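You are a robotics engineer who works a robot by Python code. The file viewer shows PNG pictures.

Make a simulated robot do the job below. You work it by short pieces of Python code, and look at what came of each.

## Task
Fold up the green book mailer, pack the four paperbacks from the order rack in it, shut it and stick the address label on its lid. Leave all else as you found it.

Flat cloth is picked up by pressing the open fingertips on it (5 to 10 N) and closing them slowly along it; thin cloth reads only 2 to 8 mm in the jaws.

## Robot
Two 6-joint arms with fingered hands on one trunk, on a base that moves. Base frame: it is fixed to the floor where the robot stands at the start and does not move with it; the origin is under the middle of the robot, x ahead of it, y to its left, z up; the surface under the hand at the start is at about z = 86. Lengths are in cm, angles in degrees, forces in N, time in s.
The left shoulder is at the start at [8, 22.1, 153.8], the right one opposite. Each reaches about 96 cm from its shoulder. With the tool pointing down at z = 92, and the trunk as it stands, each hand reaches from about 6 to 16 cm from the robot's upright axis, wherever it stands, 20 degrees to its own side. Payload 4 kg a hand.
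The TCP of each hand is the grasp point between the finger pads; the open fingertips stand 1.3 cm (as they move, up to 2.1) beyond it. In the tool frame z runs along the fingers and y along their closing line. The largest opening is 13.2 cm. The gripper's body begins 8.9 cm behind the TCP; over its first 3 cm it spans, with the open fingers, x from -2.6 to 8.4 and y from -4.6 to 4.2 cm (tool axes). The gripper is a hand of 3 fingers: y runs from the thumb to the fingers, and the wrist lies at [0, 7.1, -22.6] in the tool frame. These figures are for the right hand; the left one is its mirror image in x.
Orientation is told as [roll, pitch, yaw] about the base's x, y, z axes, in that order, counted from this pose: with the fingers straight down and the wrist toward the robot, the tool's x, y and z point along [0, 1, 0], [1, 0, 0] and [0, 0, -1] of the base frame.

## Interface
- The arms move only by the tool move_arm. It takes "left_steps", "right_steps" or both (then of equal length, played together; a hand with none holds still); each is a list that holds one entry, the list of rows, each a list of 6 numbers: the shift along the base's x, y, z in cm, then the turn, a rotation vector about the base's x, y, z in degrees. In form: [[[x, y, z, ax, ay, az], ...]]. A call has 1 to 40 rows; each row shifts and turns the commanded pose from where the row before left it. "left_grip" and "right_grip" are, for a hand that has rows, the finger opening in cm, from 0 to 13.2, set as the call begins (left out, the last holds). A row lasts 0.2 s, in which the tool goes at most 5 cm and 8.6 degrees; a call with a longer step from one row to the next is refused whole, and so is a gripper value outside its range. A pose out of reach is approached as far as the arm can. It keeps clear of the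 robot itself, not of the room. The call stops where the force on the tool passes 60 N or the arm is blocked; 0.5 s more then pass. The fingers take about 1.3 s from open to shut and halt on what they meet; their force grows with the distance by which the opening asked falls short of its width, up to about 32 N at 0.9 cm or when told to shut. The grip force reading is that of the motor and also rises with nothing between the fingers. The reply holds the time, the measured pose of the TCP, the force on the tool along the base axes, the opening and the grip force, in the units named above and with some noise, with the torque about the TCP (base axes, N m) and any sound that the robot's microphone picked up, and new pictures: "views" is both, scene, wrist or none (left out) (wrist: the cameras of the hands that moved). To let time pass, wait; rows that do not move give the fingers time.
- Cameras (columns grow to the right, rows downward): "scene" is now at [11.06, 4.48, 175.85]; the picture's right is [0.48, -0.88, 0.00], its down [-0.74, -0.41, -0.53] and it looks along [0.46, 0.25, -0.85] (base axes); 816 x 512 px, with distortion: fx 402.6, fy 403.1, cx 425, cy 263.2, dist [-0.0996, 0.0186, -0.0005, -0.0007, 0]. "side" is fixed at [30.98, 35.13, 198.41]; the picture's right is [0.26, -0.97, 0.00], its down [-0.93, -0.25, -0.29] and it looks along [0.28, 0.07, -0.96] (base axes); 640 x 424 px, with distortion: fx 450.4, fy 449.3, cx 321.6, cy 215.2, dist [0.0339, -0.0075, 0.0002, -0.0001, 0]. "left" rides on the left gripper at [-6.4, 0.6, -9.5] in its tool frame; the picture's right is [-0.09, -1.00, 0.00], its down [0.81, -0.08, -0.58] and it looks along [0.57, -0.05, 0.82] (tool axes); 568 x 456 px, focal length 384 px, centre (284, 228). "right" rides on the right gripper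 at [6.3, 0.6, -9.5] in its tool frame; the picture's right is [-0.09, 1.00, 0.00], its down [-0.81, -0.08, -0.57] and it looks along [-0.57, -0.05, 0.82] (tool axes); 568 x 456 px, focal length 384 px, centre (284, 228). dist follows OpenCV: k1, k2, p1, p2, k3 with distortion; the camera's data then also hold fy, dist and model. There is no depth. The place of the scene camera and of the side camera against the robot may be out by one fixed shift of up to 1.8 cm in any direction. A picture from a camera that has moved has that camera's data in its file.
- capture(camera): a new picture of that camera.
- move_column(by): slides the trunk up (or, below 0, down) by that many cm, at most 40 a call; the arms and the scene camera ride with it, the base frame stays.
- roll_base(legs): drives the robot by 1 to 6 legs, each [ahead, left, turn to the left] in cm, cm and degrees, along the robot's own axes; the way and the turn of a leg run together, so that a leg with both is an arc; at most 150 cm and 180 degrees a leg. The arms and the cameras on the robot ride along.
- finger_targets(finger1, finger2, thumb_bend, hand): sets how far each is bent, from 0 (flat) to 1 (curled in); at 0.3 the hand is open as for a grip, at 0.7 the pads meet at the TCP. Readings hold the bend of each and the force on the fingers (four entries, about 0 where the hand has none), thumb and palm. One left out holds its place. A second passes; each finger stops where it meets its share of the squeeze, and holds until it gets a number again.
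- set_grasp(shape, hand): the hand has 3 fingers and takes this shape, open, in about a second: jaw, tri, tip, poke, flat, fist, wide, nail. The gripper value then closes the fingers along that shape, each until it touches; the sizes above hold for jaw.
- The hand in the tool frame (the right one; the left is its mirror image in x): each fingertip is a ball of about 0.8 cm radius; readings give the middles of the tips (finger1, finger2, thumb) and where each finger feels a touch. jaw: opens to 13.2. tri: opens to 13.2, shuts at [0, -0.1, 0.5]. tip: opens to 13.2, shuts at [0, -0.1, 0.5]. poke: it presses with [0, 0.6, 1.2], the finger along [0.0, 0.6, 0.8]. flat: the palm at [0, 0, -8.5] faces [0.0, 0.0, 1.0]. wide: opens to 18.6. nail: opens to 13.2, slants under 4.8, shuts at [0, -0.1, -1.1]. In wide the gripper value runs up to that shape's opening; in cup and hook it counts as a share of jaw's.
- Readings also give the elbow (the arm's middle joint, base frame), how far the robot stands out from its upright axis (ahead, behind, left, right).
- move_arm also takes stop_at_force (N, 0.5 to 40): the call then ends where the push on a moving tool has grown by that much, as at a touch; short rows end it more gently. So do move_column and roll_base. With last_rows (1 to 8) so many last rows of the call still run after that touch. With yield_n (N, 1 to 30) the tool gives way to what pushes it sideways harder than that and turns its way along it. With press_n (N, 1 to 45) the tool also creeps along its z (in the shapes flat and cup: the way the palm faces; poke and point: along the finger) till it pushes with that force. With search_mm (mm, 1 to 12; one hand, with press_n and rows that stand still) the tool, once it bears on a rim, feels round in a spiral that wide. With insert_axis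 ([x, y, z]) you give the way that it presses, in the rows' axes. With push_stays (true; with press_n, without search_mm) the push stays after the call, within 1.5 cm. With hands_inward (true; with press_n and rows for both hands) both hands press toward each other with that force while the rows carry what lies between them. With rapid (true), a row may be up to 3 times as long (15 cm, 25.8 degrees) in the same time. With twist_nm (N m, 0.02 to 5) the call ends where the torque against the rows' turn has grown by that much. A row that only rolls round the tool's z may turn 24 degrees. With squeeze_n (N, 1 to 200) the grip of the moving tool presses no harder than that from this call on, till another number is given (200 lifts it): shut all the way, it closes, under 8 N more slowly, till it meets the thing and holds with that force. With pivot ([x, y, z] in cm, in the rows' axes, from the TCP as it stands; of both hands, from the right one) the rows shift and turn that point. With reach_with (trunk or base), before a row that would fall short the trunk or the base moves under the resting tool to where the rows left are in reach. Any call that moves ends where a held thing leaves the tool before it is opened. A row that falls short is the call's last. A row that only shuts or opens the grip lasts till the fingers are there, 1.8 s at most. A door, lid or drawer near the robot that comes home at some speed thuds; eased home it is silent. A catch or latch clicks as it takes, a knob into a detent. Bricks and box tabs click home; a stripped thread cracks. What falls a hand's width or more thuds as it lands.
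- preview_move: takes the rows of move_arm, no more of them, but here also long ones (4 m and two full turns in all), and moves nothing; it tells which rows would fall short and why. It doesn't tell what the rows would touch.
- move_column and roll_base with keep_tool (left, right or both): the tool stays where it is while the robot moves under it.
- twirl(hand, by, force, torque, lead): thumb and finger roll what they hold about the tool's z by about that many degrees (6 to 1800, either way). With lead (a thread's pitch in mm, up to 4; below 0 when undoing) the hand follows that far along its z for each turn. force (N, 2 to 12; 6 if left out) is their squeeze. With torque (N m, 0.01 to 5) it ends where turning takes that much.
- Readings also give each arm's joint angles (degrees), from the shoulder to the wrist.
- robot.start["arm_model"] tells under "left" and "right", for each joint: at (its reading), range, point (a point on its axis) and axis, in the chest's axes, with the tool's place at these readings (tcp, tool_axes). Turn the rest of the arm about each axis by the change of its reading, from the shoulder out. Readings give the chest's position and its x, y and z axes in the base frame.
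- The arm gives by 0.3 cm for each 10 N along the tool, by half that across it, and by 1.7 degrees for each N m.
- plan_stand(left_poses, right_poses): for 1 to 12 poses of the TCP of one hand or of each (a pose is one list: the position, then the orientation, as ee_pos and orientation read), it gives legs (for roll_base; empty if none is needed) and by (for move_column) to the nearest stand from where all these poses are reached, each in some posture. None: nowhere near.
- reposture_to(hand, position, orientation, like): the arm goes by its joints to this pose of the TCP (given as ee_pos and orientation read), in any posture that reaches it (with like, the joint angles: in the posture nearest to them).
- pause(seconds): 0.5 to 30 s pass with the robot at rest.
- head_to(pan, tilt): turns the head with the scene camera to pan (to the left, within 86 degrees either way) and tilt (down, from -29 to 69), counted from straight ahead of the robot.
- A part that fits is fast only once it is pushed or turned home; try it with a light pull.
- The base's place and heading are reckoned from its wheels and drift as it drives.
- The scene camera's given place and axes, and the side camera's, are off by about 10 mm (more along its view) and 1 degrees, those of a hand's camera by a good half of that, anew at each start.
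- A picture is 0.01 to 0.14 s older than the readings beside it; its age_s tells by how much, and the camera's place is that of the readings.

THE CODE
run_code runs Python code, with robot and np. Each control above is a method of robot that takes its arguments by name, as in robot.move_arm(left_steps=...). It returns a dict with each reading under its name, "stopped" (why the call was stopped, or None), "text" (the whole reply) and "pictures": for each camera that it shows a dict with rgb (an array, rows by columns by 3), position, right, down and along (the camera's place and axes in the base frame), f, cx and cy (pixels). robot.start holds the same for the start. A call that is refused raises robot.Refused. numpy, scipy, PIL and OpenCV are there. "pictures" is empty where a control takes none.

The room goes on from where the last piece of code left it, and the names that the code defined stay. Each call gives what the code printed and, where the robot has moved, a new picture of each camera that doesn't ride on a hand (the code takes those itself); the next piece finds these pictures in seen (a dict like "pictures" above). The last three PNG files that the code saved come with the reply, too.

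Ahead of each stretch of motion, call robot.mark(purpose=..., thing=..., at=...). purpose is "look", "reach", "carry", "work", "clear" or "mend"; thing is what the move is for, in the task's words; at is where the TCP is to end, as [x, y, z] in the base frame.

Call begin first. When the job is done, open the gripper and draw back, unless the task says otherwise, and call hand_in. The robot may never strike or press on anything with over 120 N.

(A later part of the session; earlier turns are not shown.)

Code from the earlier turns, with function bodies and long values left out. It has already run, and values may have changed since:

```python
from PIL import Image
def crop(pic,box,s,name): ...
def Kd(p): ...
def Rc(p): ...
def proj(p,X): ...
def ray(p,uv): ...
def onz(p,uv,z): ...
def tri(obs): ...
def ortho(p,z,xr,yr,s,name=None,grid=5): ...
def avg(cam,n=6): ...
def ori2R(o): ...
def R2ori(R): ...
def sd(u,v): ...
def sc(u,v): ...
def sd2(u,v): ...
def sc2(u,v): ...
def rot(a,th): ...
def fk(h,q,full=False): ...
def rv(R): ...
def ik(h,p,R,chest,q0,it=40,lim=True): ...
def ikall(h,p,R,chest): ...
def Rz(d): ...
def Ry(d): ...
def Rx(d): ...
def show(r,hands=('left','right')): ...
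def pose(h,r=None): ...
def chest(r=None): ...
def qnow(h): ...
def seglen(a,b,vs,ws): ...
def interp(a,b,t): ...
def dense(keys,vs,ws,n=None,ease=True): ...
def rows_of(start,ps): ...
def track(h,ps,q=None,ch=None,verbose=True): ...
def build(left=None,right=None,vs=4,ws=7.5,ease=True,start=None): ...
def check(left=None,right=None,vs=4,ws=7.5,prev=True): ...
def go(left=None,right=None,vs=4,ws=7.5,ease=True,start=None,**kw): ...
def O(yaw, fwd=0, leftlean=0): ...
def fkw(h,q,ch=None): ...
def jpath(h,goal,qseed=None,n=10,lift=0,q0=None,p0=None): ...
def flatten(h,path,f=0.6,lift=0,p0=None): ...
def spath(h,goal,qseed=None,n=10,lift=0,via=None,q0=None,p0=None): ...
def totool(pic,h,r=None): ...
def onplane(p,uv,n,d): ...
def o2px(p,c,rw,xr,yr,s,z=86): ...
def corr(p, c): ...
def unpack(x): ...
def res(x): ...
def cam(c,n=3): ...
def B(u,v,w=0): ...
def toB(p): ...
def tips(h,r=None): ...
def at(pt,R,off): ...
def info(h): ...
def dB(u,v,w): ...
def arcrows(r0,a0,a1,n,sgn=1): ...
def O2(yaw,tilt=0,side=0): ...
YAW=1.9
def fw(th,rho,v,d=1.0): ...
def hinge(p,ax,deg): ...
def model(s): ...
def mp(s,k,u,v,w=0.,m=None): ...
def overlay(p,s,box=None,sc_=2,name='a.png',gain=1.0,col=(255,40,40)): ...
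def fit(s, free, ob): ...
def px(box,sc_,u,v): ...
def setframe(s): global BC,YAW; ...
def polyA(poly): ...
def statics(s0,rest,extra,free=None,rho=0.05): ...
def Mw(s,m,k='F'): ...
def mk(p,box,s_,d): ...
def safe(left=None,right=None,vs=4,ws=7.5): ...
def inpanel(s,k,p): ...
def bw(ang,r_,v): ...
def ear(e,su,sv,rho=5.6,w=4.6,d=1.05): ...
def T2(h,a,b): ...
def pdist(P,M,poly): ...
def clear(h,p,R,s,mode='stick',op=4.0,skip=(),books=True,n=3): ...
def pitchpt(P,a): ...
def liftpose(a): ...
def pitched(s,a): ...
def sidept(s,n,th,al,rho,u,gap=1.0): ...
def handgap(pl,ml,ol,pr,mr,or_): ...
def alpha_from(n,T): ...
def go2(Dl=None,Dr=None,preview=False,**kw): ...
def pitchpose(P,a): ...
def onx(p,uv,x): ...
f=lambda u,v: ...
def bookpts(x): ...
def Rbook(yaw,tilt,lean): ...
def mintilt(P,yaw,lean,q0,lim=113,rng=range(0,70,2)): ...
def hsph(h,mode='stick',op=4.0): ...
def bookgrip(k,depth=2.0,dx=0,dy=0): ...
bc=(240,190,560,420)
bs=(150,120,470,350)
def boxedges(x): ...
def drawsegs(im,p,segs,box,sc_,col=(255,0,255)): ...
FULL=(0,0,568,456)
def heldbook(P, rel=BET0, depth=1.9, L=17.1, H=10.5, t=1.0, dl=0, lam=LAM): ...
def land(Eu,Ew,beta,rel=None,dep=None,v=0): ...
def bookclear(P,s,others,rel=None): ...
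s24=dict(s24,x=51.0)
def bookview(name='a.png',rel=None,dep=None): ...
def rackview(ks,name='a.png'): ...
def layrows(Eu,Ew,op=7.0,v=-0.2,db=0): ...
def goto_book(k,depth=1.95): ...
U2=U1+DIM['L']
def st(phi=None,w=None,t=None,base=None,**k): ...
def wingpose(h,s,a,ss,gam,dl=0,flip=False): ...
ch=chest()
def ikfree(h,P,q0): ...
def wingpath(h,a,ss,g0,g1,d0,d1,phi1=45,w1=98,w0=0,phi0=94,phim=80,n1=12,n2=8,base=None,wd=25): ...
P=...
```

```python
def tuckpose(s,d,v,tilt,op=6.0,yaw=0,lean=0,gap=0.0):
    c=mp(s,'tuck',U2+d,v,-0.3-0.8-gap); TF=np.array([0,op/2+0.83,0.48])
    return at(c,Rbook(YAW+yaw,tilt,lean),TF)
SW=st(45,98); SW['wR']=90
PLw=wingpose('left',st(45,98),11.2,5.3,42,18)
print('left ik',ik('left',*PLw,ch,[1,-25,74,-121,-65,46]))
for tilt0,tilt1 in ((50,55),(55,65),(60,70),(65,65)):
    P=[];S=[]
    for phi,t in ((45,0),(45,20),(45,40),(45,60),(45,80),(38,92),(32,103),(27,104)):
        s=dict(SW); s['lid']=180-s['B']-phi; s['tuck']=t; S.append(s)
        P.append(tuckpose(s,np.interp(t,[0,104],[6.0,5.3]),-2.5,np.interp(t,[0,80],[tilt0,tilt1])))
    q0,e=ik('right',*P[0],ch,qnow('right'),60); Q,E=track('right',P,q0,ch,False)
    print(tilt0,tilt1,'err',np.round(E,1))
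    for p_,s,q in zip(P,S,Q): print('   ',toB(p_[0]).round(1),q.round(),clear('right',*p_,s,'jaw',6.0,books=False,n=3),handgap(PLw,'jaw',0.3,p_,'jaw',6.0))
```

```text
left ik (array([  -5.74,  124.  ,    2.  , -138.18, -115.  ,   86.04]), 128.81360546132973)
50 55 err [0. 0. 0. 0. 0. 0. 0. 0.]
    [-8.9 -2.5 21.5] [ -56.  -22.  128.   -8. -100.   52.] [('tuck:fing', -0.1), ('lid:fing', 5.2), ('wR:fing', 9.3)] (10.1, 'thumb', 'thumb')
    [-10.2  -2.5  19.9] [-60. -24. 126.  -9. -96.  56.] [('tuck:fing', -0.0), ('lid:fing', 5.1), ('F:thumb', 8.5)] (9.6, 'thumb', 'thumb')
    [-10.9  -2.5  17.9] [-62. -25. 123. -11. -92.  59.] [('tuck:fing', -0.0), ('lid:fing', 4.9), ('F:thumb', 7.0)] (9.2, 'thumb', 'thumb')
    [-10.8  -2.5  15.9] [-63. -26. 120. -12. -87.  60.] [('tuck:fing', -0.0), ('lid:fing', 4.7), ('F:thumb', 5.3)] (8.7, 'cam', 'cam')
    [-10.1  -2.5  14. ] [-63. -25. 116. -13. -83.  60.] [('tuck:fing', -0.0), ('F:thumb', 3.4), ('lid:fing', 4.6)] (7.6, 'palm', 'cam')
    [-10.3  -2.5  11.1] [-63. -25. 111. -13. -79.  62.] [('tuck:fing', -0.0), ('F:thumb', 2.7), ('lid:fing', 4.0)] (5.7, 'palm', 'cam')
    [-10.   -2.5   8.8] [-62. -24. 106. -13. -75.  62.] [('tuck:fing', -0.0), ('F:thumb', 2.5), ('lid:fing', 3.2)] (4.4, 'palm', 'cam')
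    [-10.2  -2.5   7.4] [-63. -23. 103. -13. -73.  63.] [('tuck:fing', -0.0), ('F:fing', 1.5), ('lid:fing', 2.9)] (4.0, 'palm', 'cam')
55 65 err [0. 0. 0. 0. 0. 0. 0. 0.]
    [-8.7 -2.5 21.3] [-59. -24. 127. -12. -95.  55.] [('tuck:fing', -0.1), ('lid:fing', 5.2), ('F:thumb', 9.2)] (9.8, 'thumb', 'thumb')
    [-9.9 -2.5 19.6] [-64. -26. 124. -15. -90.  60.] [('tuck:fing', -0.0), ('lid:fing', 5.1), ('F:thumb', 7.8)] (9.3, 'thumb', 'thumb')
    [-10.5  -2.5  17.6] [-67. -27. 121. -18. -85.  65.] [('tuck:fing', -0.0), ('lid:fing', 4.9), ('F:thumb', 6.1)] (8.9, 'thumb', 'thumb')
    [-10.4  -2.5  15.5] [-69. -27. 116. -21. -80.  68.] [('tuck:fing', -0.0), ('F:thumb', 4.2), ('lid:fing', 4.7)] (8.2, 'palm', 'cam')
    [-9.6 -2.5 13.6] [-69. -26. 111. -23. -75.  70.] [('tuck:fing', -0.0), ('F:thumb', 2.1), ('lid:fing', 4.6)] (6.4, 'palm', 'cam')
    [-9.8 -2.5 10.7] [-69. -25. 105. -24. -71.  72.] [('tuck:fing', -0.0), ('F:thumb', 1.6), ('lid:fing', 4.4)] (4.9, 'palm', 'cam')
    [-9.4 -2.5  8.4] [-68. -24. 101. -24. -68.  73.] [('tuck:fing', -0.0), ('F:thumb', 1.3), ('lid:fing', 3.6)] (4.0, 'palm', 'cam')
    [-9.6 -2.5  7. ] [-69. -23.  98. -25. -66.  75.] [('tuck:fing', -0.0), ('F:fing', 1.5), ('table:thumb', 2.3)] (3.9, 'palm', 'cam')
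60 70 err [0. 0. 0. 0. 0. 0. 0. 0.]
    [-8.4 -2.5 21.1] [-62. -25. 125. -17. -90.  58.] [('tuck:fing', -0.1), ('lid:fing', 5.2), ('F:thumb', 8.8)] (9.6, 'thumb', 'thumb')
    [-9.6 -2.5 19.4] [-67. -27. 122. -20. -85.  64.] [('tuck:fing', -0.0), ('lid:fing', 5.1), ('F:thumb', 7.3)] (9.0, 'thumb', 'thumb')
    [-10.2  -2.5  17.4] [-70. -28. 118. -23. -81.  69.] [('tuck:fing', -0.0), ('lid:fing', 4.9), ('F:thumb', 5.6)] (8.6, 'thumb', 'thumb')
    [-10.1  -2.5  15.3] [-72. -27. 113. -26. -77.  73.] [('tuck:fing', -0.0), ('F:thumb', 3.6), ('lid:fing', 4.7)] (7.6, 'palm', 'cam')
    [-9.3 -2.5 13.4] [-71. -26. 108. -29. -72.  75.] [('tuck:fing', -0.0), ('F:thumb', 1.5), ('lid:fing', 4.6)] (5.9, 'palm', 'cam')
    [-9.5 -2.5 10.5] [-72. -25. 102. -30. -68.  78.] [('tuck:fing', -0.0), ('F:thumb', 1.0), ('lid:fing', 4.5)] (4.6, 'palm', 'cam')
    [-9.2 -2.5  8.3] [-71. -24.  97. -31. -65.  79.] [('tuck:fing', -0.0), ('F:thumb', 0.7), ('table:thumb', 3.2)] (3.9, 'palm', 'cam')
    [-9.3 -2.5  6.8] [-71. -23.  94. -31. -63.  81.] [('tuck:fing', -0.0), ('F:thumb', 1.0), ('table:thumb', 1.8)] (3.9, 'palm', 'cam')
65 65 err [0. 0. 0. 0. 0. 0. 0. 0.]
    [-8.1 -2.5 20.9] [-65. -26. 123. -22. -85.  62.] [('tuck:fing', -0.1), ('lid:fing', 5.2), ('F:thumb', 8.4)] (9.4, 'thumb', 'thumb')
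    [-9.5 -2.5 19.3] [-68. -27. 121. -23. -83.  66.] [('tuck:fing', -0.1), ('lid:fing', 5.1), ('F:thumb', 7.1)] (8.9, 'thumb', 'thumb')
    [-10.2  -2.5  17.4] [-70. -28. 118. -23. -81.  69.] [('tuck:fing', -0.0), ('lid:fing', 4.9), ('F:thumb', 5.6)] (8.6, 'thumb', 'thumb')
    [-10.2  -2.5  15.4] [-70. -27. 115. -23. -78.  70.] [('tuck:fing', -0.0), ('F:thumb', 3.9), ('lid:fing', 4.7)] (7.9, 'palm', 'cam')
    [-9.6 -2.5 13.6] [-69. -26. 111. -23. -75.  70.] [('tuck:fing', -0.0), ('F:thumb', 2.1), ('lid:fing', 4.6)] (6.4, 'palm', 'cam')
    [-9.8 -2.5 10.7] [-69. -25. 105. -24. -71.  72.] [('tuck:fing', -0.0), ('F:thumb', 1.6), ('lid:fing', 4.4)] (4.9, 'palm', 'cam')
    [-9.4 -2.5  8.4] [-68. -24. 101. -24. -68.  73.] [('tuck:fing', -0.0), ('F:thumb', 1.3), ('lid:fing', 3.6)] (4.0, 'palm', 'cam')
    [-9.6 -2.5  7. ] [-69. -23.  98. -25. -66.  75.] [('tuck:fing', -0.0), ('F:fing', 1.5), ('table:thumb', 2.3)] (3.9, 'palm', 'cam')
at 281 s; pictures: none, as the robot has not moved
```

```python
print(qnow('left'),pose('left')[0],qnow('right'))
GA=42; A0,S0=11.2,5.3
sL0=st(94,0); sL0['wL']=8
def prew(h,s,off):
    g=np.radians(GA); return wingpose(h,s,A0+off*np.sin(g),S0+off*np.cos(g),GA,-41)
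PR=prew('right',sL0,4.5); PLf=prew('left',sL0,4.5)
print(toB(PR[0]),toB(PLf[0]))
P0=pose('right')
KR=[(B(-0.3,-3.5,14.0),interp(P0,PR,0.22)[1]),(B(1.0,-13,18.5),interp(P0,PR,0.6)[1]),(B(5.0,-19.5,22),interp(P0,PR,0.9)[1]),PR]
P1=pose('left')
KLf=[(B(3.5,23,19.5),interp(P1,PLf,0.75)[1]),PLf]
D,stp=build(KLf,KR,4.5,8)
for i in range(len(D['right'])):
    print(toB(D['right'][i][0]).round(1),clear('right',*D['right'][i],sL0,'jaw',7 if i<2 else 4.2,books=False,n=2),toB(D['left'][i][0]).round(1),clear('left',*D['left'][i],sL0,'jaw',4.2,books=False,n=2))
for h in D: Q,E=track(h,D[h]); print(Q.round())
print(robot.preview_move(**stp)['text'])
for h in ('left','right'):
    print(h,[clear(h,*prew(h,sL0,o),sL0,'jaw',4.0,books=False,n=2) for o in (4.5,3,1.5,0)])
```

```text
[  27.3  -11.8  106.5   45.3 -105.4   81.4] [46.59 60.78 97.86] [ -39.5    5.    89.1    5.1 -113.3   43.1]
[  9.43 -20.45  22.4 ] [ 8.2  20.32 22.49]
[-0.1 -0.9 11. ] [('F:thumb', 2.6), ('lid:fing', 3.6)] [-3.6 26.2 12. ] [('wL:cam', 9.9), ('oL:thumb', 10.0)]
[-0.2 -2.3 12.7] [('F:thumb', 3.7), ('lid:fing', 4.0)] [-2.7 25.8 13. ] [('wL:cam', 9.4), ('oL:thumb', 10.2)]
[-0.2 -3.9 14.2] [('lid:fing', 5.0), ('F:thumb', 5.6)] [-1.8 25.4 14. ] [('wL:cam', 9.2), ('oL:thumb', 10.4)]
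[ 0.1 -6.3 15.3] [('lid:fing', 4.9), ('wR:fing', 5.9)] [-0.8 24.9 14.9] [('wL:thumb', 9.2), ('oL:thumb', 10.6)]
[ 0.4 -8.6 16.4] [('lid:fing', 4.7), ('wR:fing', 5.0)] [ 0.1 24.5 15.9] [('wL:thumb', 8.5), ('oL:thumb', 10.8)]
[  0.7 -11.   17.5] [('lid:fing', 4.6), ('wR:fing', 4.6)] [ 1.  24.1 16.9] [('wL:thumb', 7.8), ('oL:thumb', 11.2)]
[  1.2 -13.3  18.7] [('wR:fing', 4.3), ('lid:fing', 4.7)] [ 1.9 23.7 17.8] [('wL:thumb', 7.1), ('bL:thumb', 11.6)]
[  2.4 -15.3  19.8] [('wR:fing', 3.4), ('lid:fing', 4.7)] [ 2.8 23.3 18.8] [('wL:fing', 6.1), ('lid:thumb', 11.3)]
[  3.7 -17.4  20.9] [('wR:fing', 2.4), ('lid:fing', 5.8)] [ 3.9 22.8 19.8] [('wL:fing', 5.0), ('lid:thumb', 10.4)]
[  5.  -19.4  22. ] [('wR:fing', 2.8), ('lid:fing', 7.5)] [ 5.6 21.8 20.9] [('wL:thumb', 3.7), ('lid:thumb', 8.8)]
[  7.9 -20.1  22.3] [('wR:thumb', 2.7), ('lid:thumb', 7.0)] [ 7.3 20.8 21.9] [('wL:thumb', 2.0), ('lid:thumb', 7.3)]
[  9.4 -20.4  22.4] [('wR:thumb', 1.2), ('lid:thumb', 6.7)] [ 8.2 20.3 22.5] [('wL:thumb', 1.2), ('lid:thumb', 6.6)]
left n 12 maxerr 0.00 bad [] min [  24.  -14.  107.   46. -111.    3.] max [  27.   -7.  114.   49. -106.   78.] end [  24.   -7.  110.   49. -110.    3.] step 8.0
[[  27.  -12.  107.   46. -106.   78.]
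 [  27.  -12.  109.   46. -106.   72.]
 [  26.  -13.  111.   47. -107.   65.]
 [  26.  -13.  112.   47. -108.   58.]
 [  26.  -14.  113.   47. -108.   50.]
 [  27.  -14.  113.   48. -109.   43.]
 [  27.  -13.  114.   48. -110.   35.]
 [  27.  -13.  114.   48. -110.   27.]
 [  27.  -12.  113.   48. -111.   20.]
 [  26.  -10.  112.   49. -110.   13.]
 [  25.   -8.  111.   49. -110.    7.]
 [  24.   -7.  110.   49. -110.    3.]]
right n 12 maxerr 1.73 bad [8, 9, 10, 11] min [ -38.  -11.   92.    6. -115.   -4.] max [  20.    4.  116.   49. -111.   42.] end [  20.    2.   99.   49. -115.   -4.] step 8.0
[[ -38.    4.   92.    6. -113.   42.]
 [ -34.   -0.  100.    9. -113.   39.]
 [ -29.   -4.  106.   12. -112.   35.]
 [ -23.   -7.  110.   16. -111.   29.]
 [ -15.   -9.  113.   19. -111.   23.]
 [  -8.  -10.  115.   24. -111.   16.]
 [   0.  -11.  116.   28. -113.   10.]
 [   7.   -9.  114.   33. -114.    5.]
 [  13.   -7.  112.   38. -115.    1.]
 [  19.   -4.  109.   43. -115.   -2.]
 [  20.    0.  102.   47. -115.   -3.]
 [  20.    2.   99.   49. -115.   -4.]]
right hand would fall short: row 10 (row 10: joint 5 at its end (1 is at the shoulder); short by 2.8 cm and 5.0 degrees; no clear posture reaches the last pose from here; it does with the base -10.0 cm ahead and 0.0 to the left; it does with the tool turned by [8.0, -12.0, -4.0] degrees about the base axes; with reach_with the robot looks for a place from which the rows are in reach)
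left fingertips at the last pose, as now bent (base frame): [[61.6, 55.6, 110.7], [61.2, 57.2, 108.9], [56.9, 52.7, 107.5]]
right fingertips at the last pose, as now bent (base frame): [[64.1, 13.1, 111.0], [64.0, 11.5, 109.2], [57.2, 16.4, 106.8]]
left [[('wL:thumb', 1.2), ('lid:thumb', 6.7)], [('wL:thumb', 1.1), ('lid:thumb', 5.6)], [('wL:thumb', 1.1), ('lid:thumb', 4.5)], [('wL:thumb', 1.1), ('lid:thumb', 3.5)]]
right [[('wR:thumb', 1.2), ('lid:thumb', 6.7)], [('wR:thumb', 1.1), ('lid:thumb', 5.6)], [('wR:thumb', 1.1), ('lid:thumb', 4.6)], [('wR:thumb', 1.1), ('lid:thumb', 3.5)]]
at 281 s; pictures: scene, side
```

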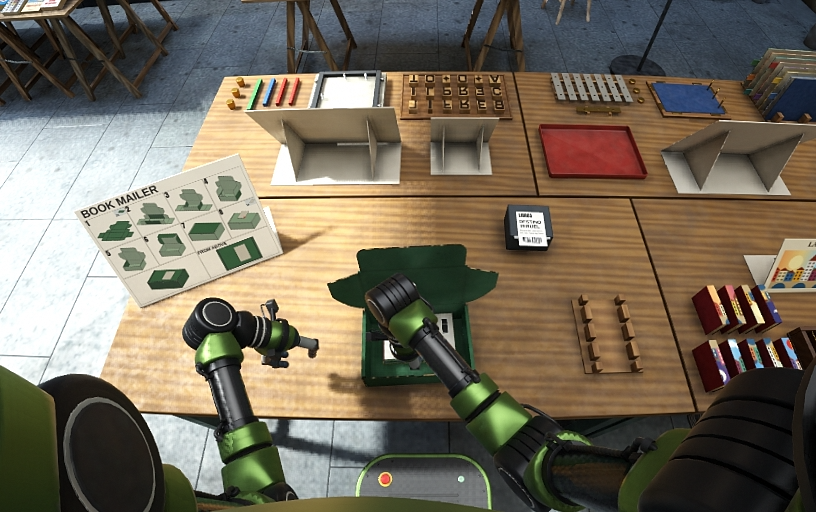

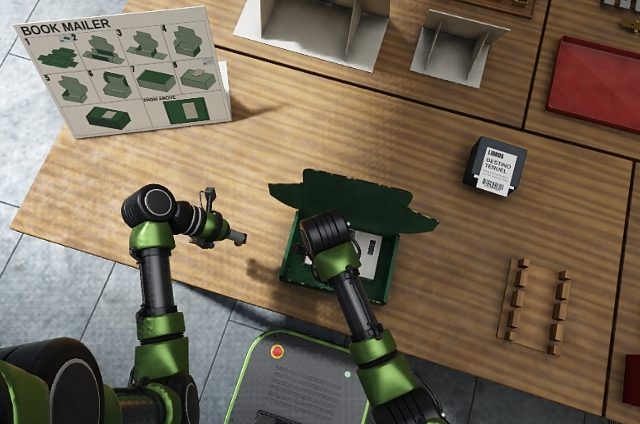

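```python
def prew(h,s,off,dl):
    g=np.radians(GA); return wingpose(h,s,A0+off*np.sin(g),S0+off*np.cos(g),GA,dl)
PR=prew('right',sL0,3.6,-47); PLf=prew('left',sL0,3.6,-39)
PRm=prew('right',sL0,3.6,-54)
P0=pose('right')
KR=[(B(-0.3,-3.5,13.6),interp(P0,PRm,0.22)[1]),(B(1.0,-12.5,17.5),interp(P0,PRm,0.6)[1]),(B(5.0,-18.8,21),interp(P0,PRm,0.92)[1]),PR]
P1=pose('left')
KLf=[(B(3.5,22,19.0),interp(P1,PLf,0.75)[1]),PLf]
D,stp=build(KLf,KR,4.2,8)
for i in range(len(D['right'])):
    print(toB(D['right'][i][0]).round(1),clear('right',*D['right'][i],sL0,'jaw',7 if i<2 else 4.2,books=False,n=2),toB(D['left'][i][0]).round(1),clear('left',*D['left'][i],sL0,'jaw',4.2,books=False,n=2))
for h in D: Q,E=track(h,D[h]); print(Q[:,4].round())
print(robot.preview_move(**stp)['text'])
```

```text
[-0.1 -0.9 11. ] [('F:thumb', 2.5), ('lid:fing', 3.7)] [-3.6 26.1 12. ] [('wL:cam', 9.8), ('oL:thumb', 9.9)]
[-0.2 -2.4 12.4] [('F:thumb', 3.4), ('lid:fing', 4.1)] [-2.7 25.6 12.9] [('wL:cam', 9.2), ('oL:thumb', 10.0)]
[-0.2 -4.  13.8] [('F:thumb', 5.1), ('lid:fing', 5.2)] [-1.8 25.  13.8] [('wL:cam', 8.9), ('oL:thumb', 10.1)]
[ 0.1 -6.3 14.8] [('lid:fing', 5.1), ('F:thumb', 6.0)] [-0.8 24.5 14.7] [('wL:cam', 9.0), ('oL:thumb', 10.1)]
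[ 0.4 -8.5 15.8] [('lid:fing', 5.0), ('wR:fing', 5.3)] [ 0.1 24.  15.6] [('wL:thumb', 8.3), ('oL:thumb', 10.3)]
[  0.8 -10.8  16.8] [('lid:fing', 4.9), ('wR:fing', 5.0)] [ 1.  23.5 16.5] [('wL:thumb', 7.6), ('oL:thumb', 10.5)]
[  1.3 -13.   17.8] [('wR:fing', 4.5), ('lid:fing', 4.7)] [ 1.9 22.9 17.4] [('wL:fing', 6.4), ('bL:thumb', 10.8)]
[  2.5 -14.9  18.8] [('wR:fing', 3.5), ('lid:fing', 4.7)] [ 2.8 22.4 18.3] [('wL:fing', 5.3), ('lid:thumb', 10.6)]
[  3.7 -16.8  19.9] [('wR:fing', 2.5), ('lid:fing', 5.7)] [ 3.9 21.8 19.3] [('wL:fing', 4.0), ('lid:thumb', 9.7)]
[  4.9 -18.7  20.9] [('wR:fing', 2.5), ('lid:thumb', 7.2)] [ 5.7 20.9 20.3] [('wL:fing', 2.7), ('lid:thumb', 8.2)]
[  7.8 -19.4  21.5] [('wR:fing', 2.4), ('lid:thumb', 6.0)] [ 7.4 20.1 21.4] [('wL:thumb', 2.0), ('lid:thumb', 6.7)]
[  9.4 -19.8  21.8] [('wR:thumb', 1.0), ('lid:thumb', 5.8)] [ 8.3 19.7 21.9] [('wL:thumb', 1.3), ('lid:thumb', 6.1)]
left n 12 maxerr 0.00 bad [] min [  23.  -13.  107.   46. -111.    3.] max [  27.   -6.  113.   49. -106.   78.] end [  23.   -6.  108.   49. -111.    3.] step 8.0
[-106. -106. -107. -108. -108. -109. -110. -110. -111. -111. -111. -111.]
right n 12 maxerr 0.00 bad [] min [ -38.  -16.   92.    6. -113.   -4.] max [  19.    3.  117.   49. -100.   42.] end [  19.   -2.  102.   49. -109.   -4.] step 8.0
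[-113. -111. -108. -106. -103. -101. -100. -100. -101. -102. -107. -109.]
every row is in reach
left fingertips at the last pose, as now bent (base frame): [[61.7, 54.9, 110.0], [61.3, 56.5, 108.3], [56.9, 52.1, 106.9]]
right fingertips at the last pose, as now bent (base frame): [[63.8, 13.5, 110.6], [63.7, 11.9, 108.8], [57.4, 17.3, 105.9]]
at 281 s; pictures: scene, side
```

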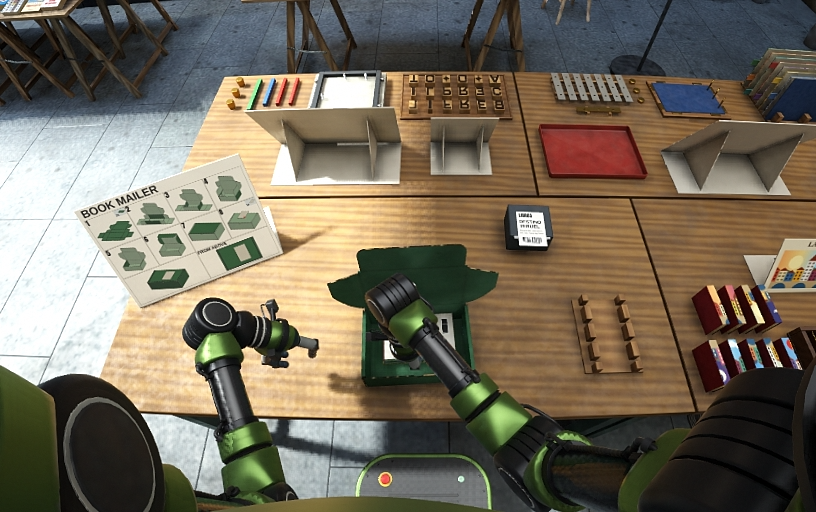

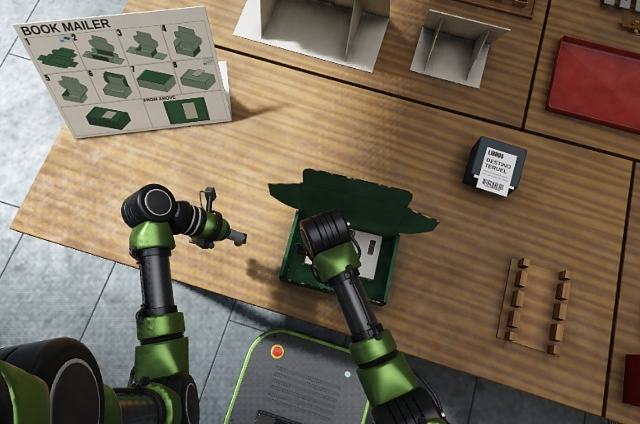

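```python
robot.mark(purpose='reach',thing="book mailer's lid wings",at=wingpose('right',sL0,A0,S0,GA,-42)[0].round(1).tolist())
r=go(left=KLf,right=KR,vs=4.2,ws=8,left_grip=4.2,right_grip=4.2)
pl=cam('left',3); pr=cam('right',3); ps=cam('side',3); pc=cam('scene',3)
a=overlay(pl,sL0,FULL,1.5,None,1.7); b=overlay(pr,sL0,FULL,1.5,None,1.7)
Image.fromarray(np.hstack([a,b])).save('a.png')
overlay(ps,sL0,bs,3.2,'b.png',1.5); _=overlay(pc,sL0,bc,3.5,'c.png',1.3)
```

```text
t 284.1 stopped: None | base [8.76, 35.29, -1.8] chest [8.95, 35.2, 158.22]
  left [58.92, 54.18, 108.39] [-51.9, -21.4, 38.8] F [0.3, 0.2, 0.6] T [0.03, -0.01, -0.01] w 4.25 gf 0.0 ff [0.1, 0.0, 0.0, 0.0, 0.1, 0.1] q [23.1, -7.1, 0.0, 109.0, 48.9, -110.6, 4.2]
  right [60.45, 14.72, 108.06] [55.7, -26.4, -36.7] F [-0.2, 0.5, -0.5] T [-0.03, -0.01, 0.0] w 4.14 gf 0.0 ff [0.0, 0.0, 0.1, 0.1, 0.0, 0.0] q [19.7, -2.6, 0.0, 102.4, 48.6, -108.7, -5.2]
  > left joints allow a turn about the tool's z of: [170.0, -160.0]
  > right joints allow a turn about the tool's z of: [170.0, -160.0]
at 284 s; pictures: scene, side, a.png, b.png, c.png
```

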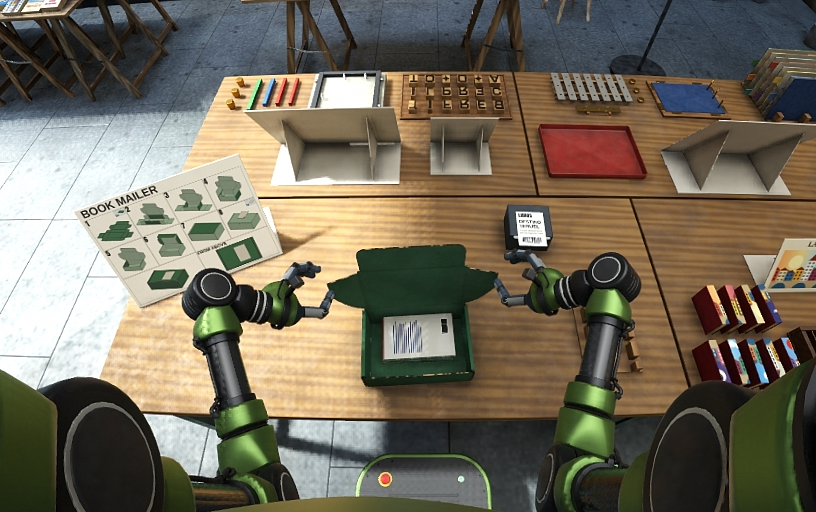

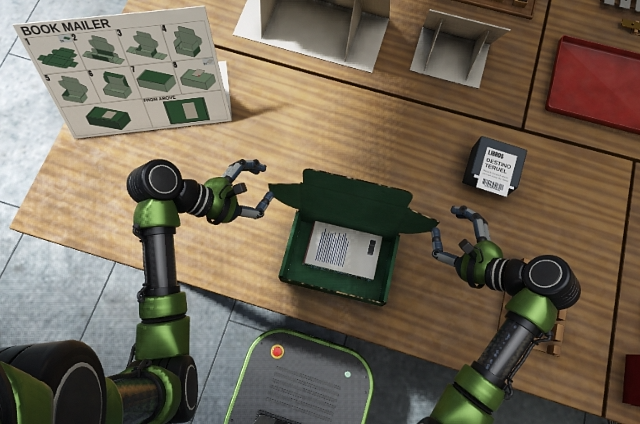

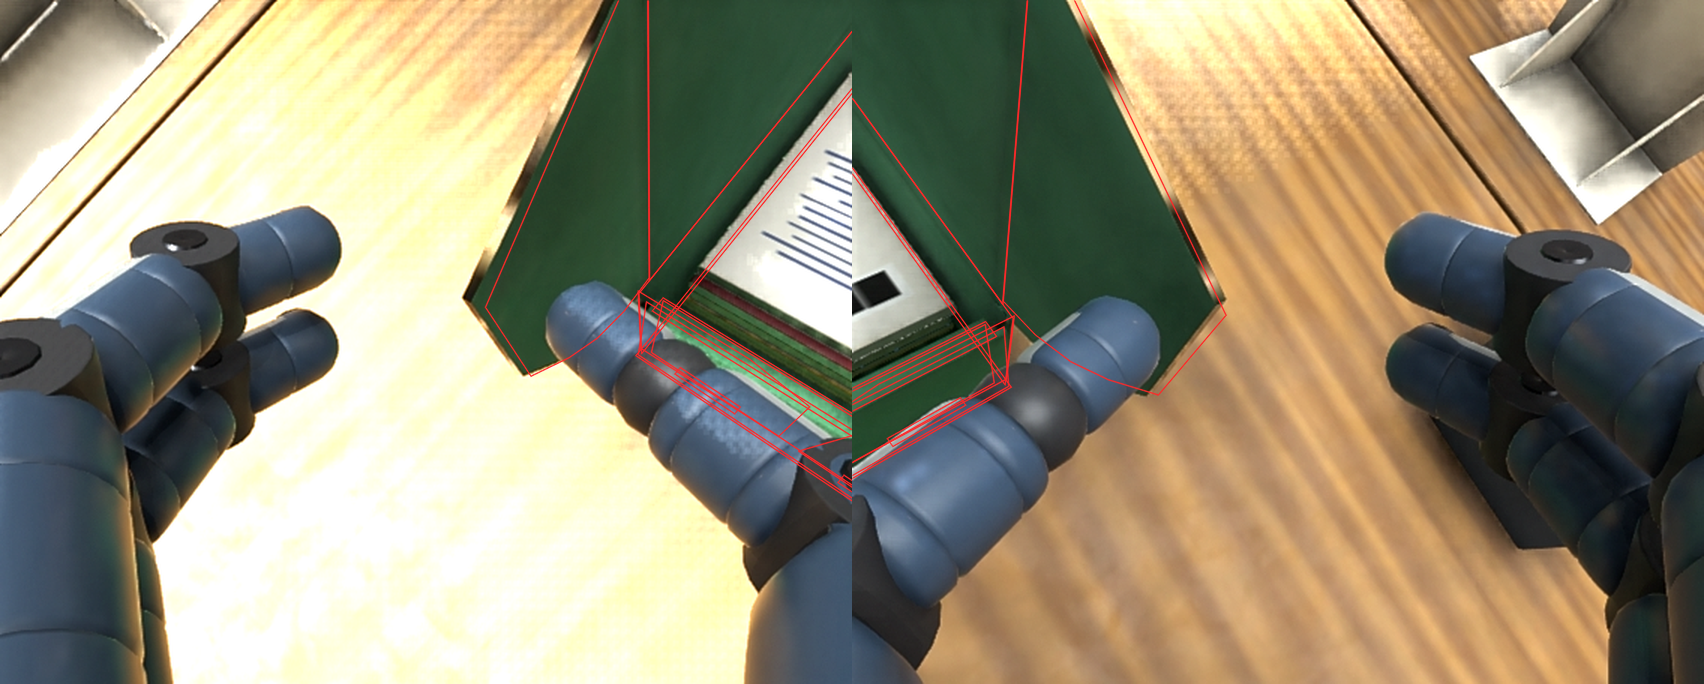

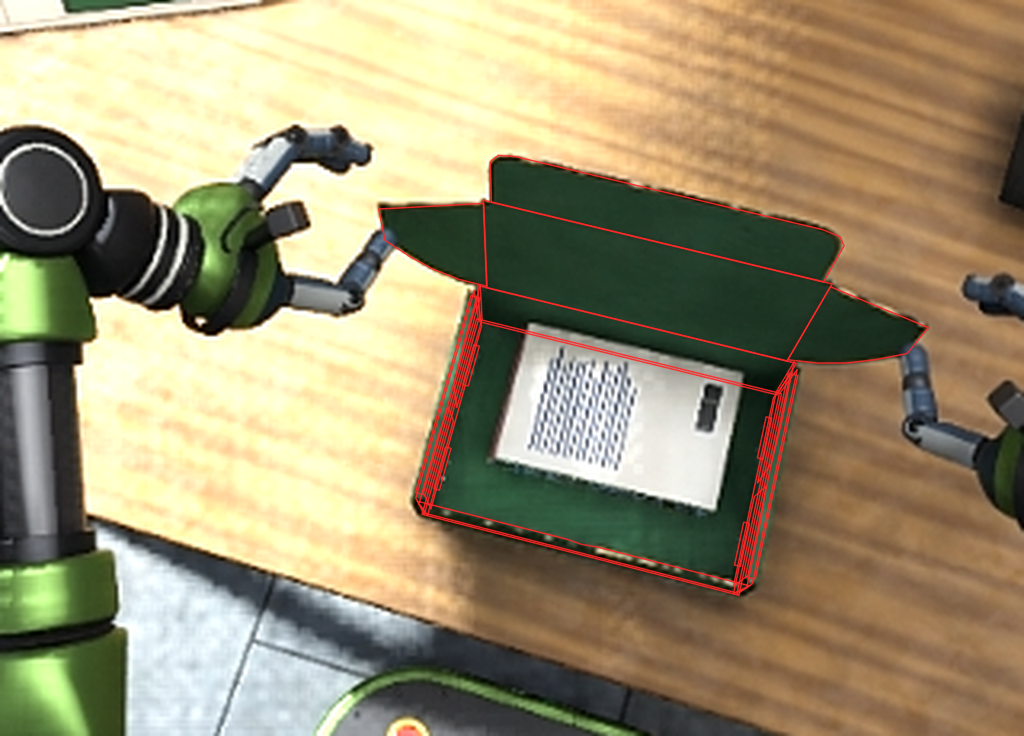

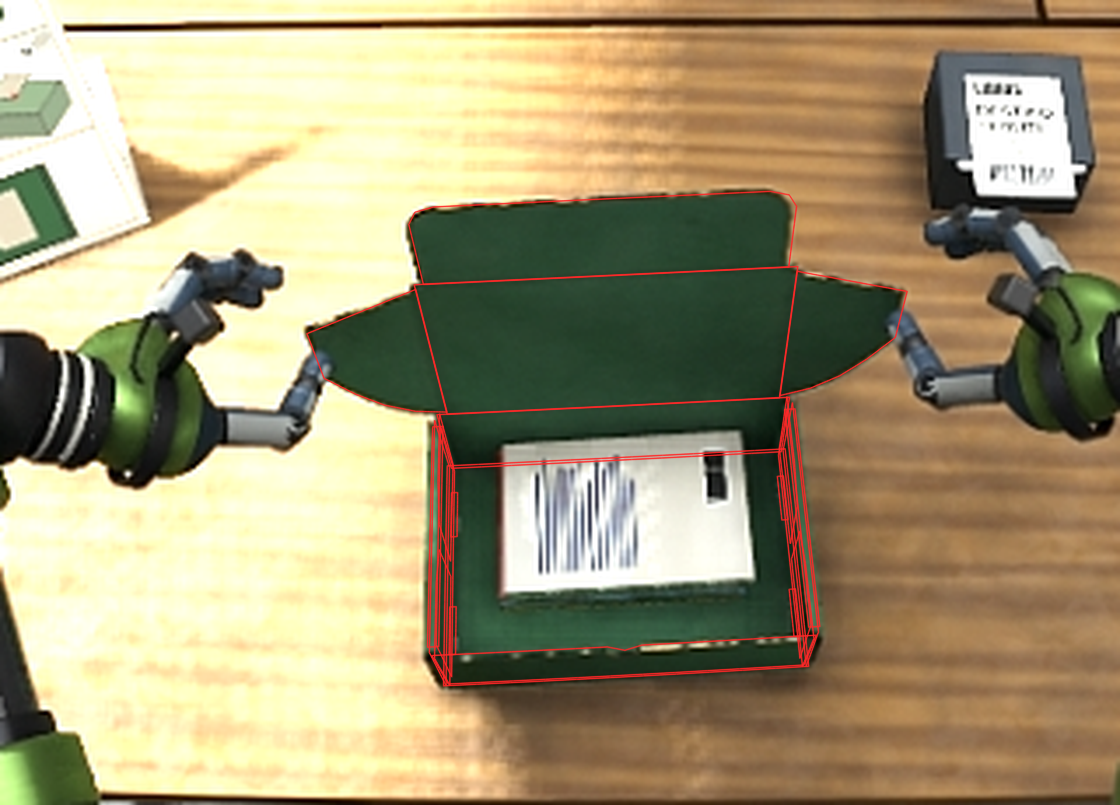

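```python
A0,S0=11.1,5.2
sL0['wL']=7; sL0['wR']=1
PR1=wingpose('right',sL0,A0,S0,GA,-42); PL1=wingpose('left',sL0,A0,S0,GA,-38)
safe(left=[PL1],right=[PR1],vs=1.6,ws=4)
r=go(left=[PL1],right=[PR1],vs=1.6,ws=4)
r=robot.move_arm(left_steps=[[[0]*6]],right_steps=[[[0]*6]],left_grip=0,right_grip=0,squeeze_n=10); show(r); info('left'); info('right')
def look(s,names=('a.png','b.png','c.png')):
    pl=cam('left',2); pr=cam('right',2); ps=cam('side',3); pc=cam('scene',3)
    a=overlay(pl,s,FULL,1.3,None,1.7); b=overlay(pr,s,FULL,1.3,None,1.7)
    Image.fromarray(np.hstack([a,b])).save(names[0])
    overlay(ps,s,bs,3.0,names[1],1.5); overlay(pc,s,bc,3.2,names[2],1.4)
look(sL0)
```

```text
left n 4 maxerr 0.01 bad [] min [  19.   -7.  104.   48. -110.    2.] max [  23.   -6.  108.   49. -106.    4.] end [  19.   -6.  104.   48. -106.    2.] step 2.0
right n 4 maxerr 0.02 bad [] min [  15.   -2.   98.   48. -108.   -4.] max [  18.   -1.  101.   48. -107.   -4.] end [  15.   -1.   98.   48. -107.   -4.] step 1.0
t 285.5 stopped: None | base [8.76, 35.29, -1.8] chest [8.96, 35.2, 158.22]
  left [59.31, 51.41, 105.55] [-52.3, -21.0, 36.9] F [-0.5, -0.5, -0.7] T [0.0, 0.01, 0.02] w 4.25 gf 0.1 ff [0.1, 0.0, 0.0, 0.0, 0.0, 0.1] q [19.0, -7.0, 0.0, 104.1, 48.4, -106.2, 2.1]
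  right [60.12, 17.48, 105.6] [53.7, -23.6, -33.1] F [0.7, 0.1, -0.1] T [0.02, -0.02, 0.05] w 4.14 gf 0.0 ff [0.1, 0.0, 0.0, 0.1, 0.1, 0.0] q [15.6, -2.0, 0.0, 98.6, 47.6, -107.8, -4.3]
  > left joints allow a turn about the tool's z of: [170.0, -160.0]
  > right joints allow a turn about the tool's z of: [170.0, -160.0]
t 287.7 stopped: None | base [8.76, 35.29, -1.8] chest [8.98, 35.19, 158.22]
  left [59.19, 51.37, 105.49] [-52.2, -20.8, 36.8] F [-0.9, -1.3, -0.6] T [0.01, 0.01, -0.06] w 0.42 gf 10.1 ff [3.4, 3.5, 0.0, 0.1, 7.5, 0.0] q [19.0, -6.9, 0.0, 104.0, 48.4, -106.2, 2.1]
  right [60.04, 17.53, 105.59] [53.6, -23.4, -32.9] F [0.2, 0.7, 1.3] T [0.03, 0.08, 0.05] w 0.52 gf 9.9 ff [3.9, 3.6, 0.1, 0.0, 7.8, 0.0] q [15.5, -2.0, 0.0, 98.5, 47.6, -107.9, -4.3]
  > left joints allow a turn about the tool's z of: [170.0, -160.0]
  > right joints allow a turn about the tool's z of: [170.0, -160.0]
  tips(B) [[9.43, 16.24, 19.99], [9.19, 17.82, 18.36], [7.89, 16.06, 18.57]] touch [[-1.05, 0.34, 0.17], [1.14, 0.29, 0.13], [0.0, -0.56, 0.69]]
  tips(B) [[9.99, -16.36, 20.21], [9.75, -17.97, 18.47], [8.27, -16.3, 18.72]] touch [[1.21, 0.32, 0.09], [-1.04, 0.26, 0.09], [0.05, -0.6, 0.69]]
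at 288 s; pictures: scene, side, a.png, b.png, c.png
```

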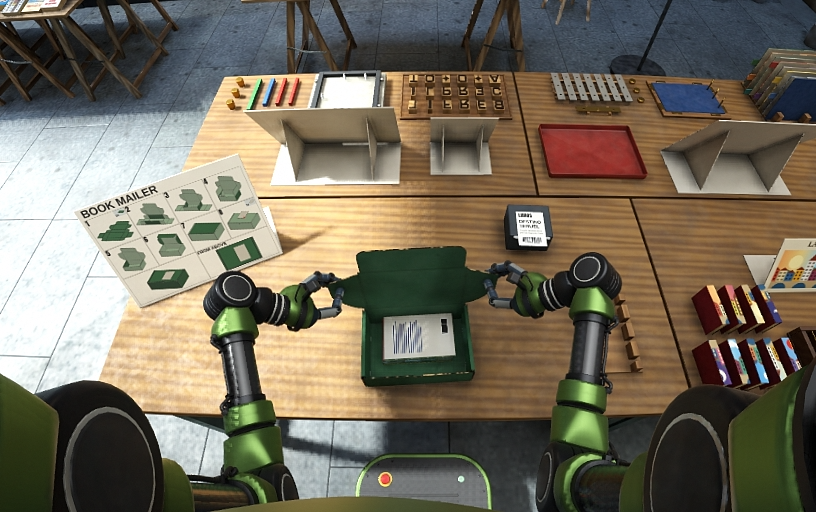

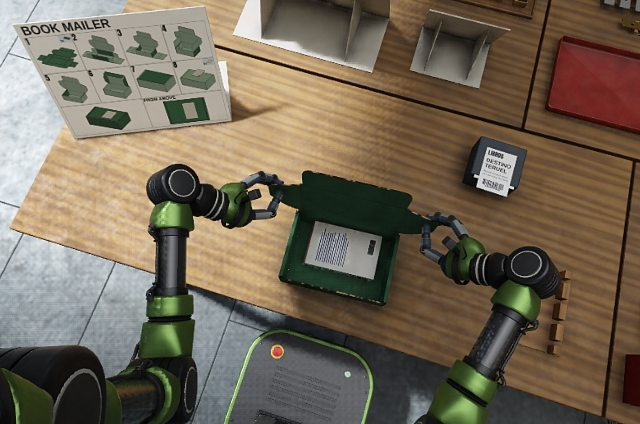

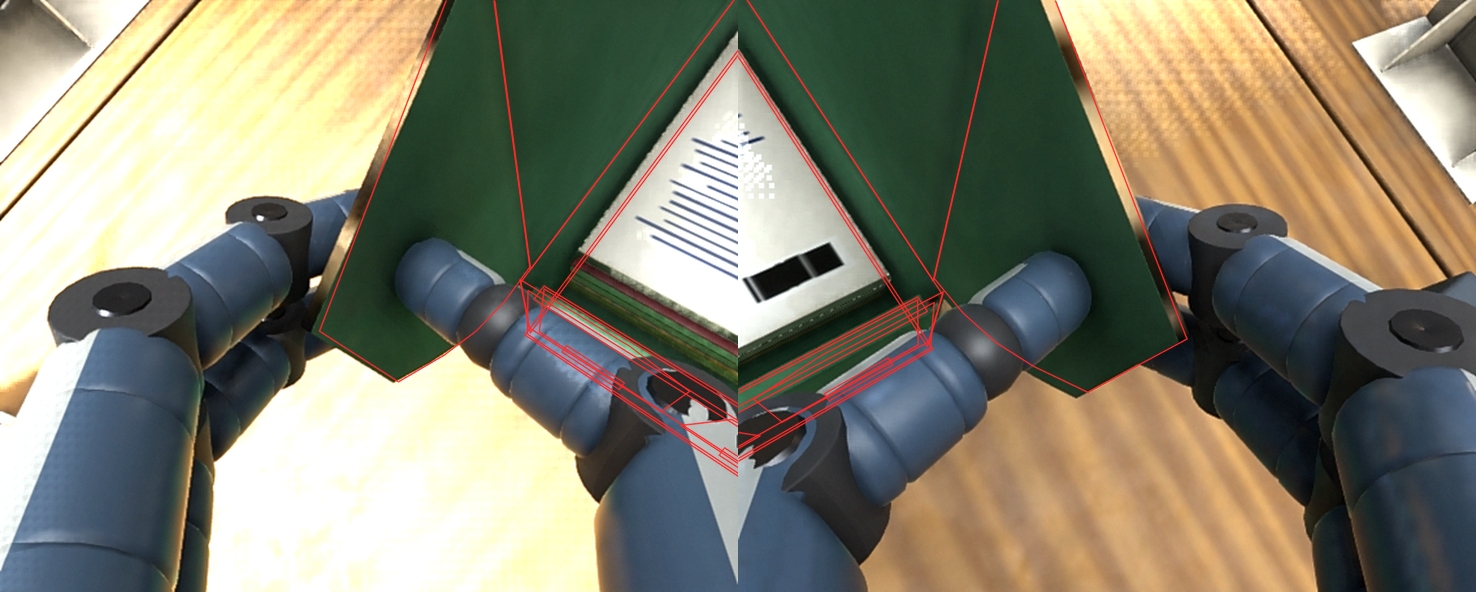

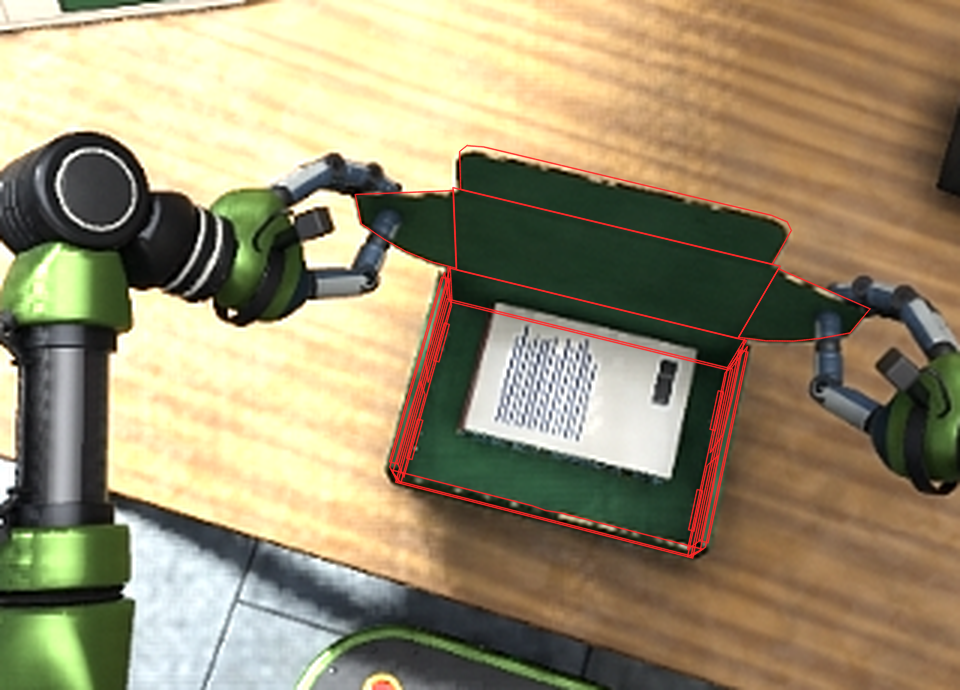

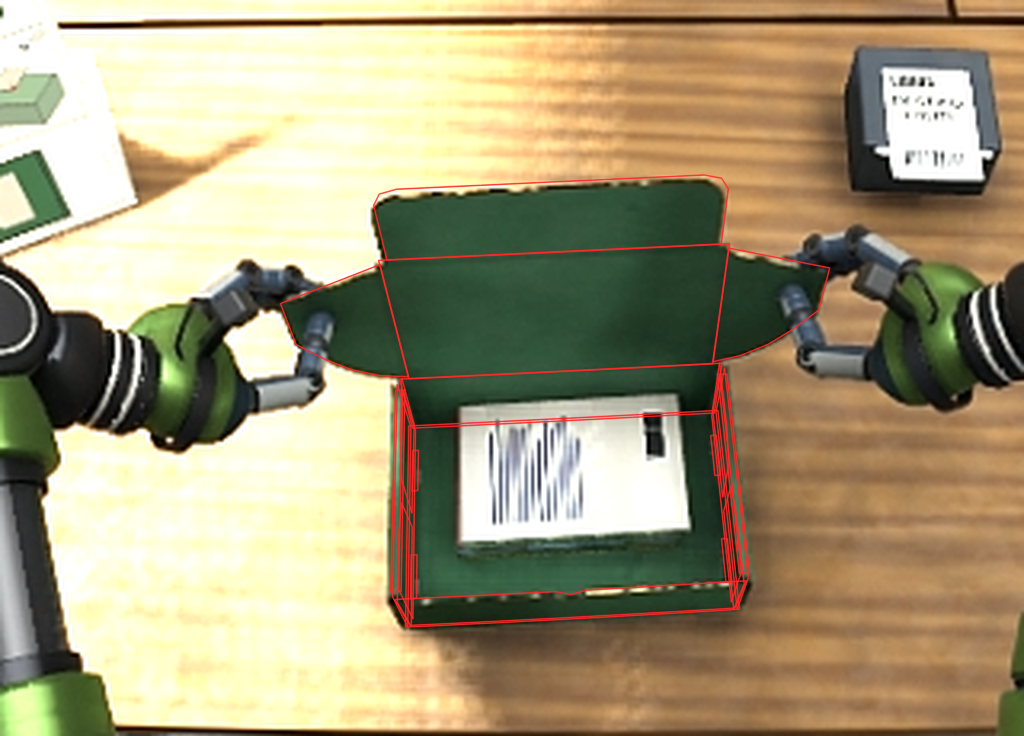

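```python
def wp(h,phi,w,dl,a=None,ss=None,g=None): return wingpose(h,st(phi,w),A0 if a is None else a,S0 if ss is None else ss,GA if g is None else g,dl)
n=14; DL=[];DR=[];SS=[]
fs=np.cumsum([0.5]+[1]*(n-2)+[0.5]); fs/=fs[-1]
for f in fs:
    phi=94-(94-74)*f**1.5
    wl=7+(97-7)*f; wr=1+(97-1)*f
    DL.append(wp('left',phi,wl,np.interp(wl,[25,97],[-38,14]))); DR.append(wp('right',phi,wr,np.interp(wr,[22,97],[-42,14]))); SS.append(st(phi,wl,wR=wr))
for s,a,b in list(zip(SS,DL,DR))[1::3]: print(clear('left',*a,s,'jaw',0.4,skip=('wL',),books=False,n=1),clear('right',*b,s,'jaw',0.4,skip=('wR',),books=False,n=1),handgap(a,'jaw',0.4,b,'jaw',0.4))
go2(DL,DR,preview=True)
robot.mark(purpose='work',thing="book mailer's lid wings",at=DR[-1][0].round(1).tolist())
r=go2(DL,DR); info('left'); info('right')
look(SS[-1])
```

```text
[('lid:thumb', 3.9)] [('lid:thumb', 3.8)] (28.7, 'thumb', 'thumb')
[('lid:fing', 3.9)] [('lid:thumb', 3.9)] (24.3, 'thumb', 'thumb')
[('lid:fing', 3.7)] [('lid:fing', 3.8)] (20.1, 'thumb', 'thumb')
[('lid:fing', 3.5)] [('lid:fing', 3.5)] (15.9, 'thumb', 'thumb')
[('lid:fing', 3.3)] [('lid:fing', 3.3)] (12.6, 'thumb', 'thumb')
left n 14 maxerr 0.00 bad [] min [  -2.  -34.  106.   47. -103.    5.] max [ 19.  -9. 117.  87. -44.  31.] end [ -2. -34. 108.  87. -44.  14.] step 9.0
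right n 14 maxerr 0.00 bad [] min [  -3.  -31.  101.   46. -104.   -1.] max [ 14.  -4. 115.  84. -49.  30.] end [ -3. -31. 107.  84. -49.  16.] step 9.0
t 291.1 stopped: None | base [8.76, 35.29, -1.8] chest [8.62, 35.4, 158.25]
  left [51.03, 45.54, 103.96] [-65.2, 7.6, 84.7] F [-2.0, 2.9, 2.6] T [0.05, 0.04, 0.06] w 0.43 gf 9.9 ff [3.7, 6.2, 0.0, 0.1, 7.6, 0.0] q [-2.9, -34.3, 0.0, 108.9, 86.6, -43.1, 14.0]
  right [51.23, 23.28, 103.82] [65.0, 8.1, -84.0] F [-0.2, -2.9, 1.9] T [-0.01, 0.03, -0.04] w 0.36 gf 9.9 ff [4.6, 4.8, 0.0, 0.0, 6.8, 0.1] q [-2.2, -31.5, 0.0, 107.5, 84.4, -49.1, 15.6]
  > left joints allow a turn about the tool's z of: [290.0, -50.0]
  > right joints allow a turn about the tool's z of: [50.0, -280.0]
  tips(B) [[1.2, 11.72, 18.48], [0.09, 11.59, 16.29], [0.39, 10.12, 17.65]] touch [[-1.15, -0.1, 0.47], [1.14, -0.05, 0.49], [-0.04, -0.42, 0.23]]
  tips(B) [[1.11, -11.91, 18.35], [0.14, -11.78, 16.22], [0.34, -10.15, 17.5]] touch [[1.12, -0.04, 0.62], [-1.19, 0.16, 0.58], [-0.01, -0.35, 0.24]]
at 291 s; pictures: scene, side, a.png, b.png, c.png
```

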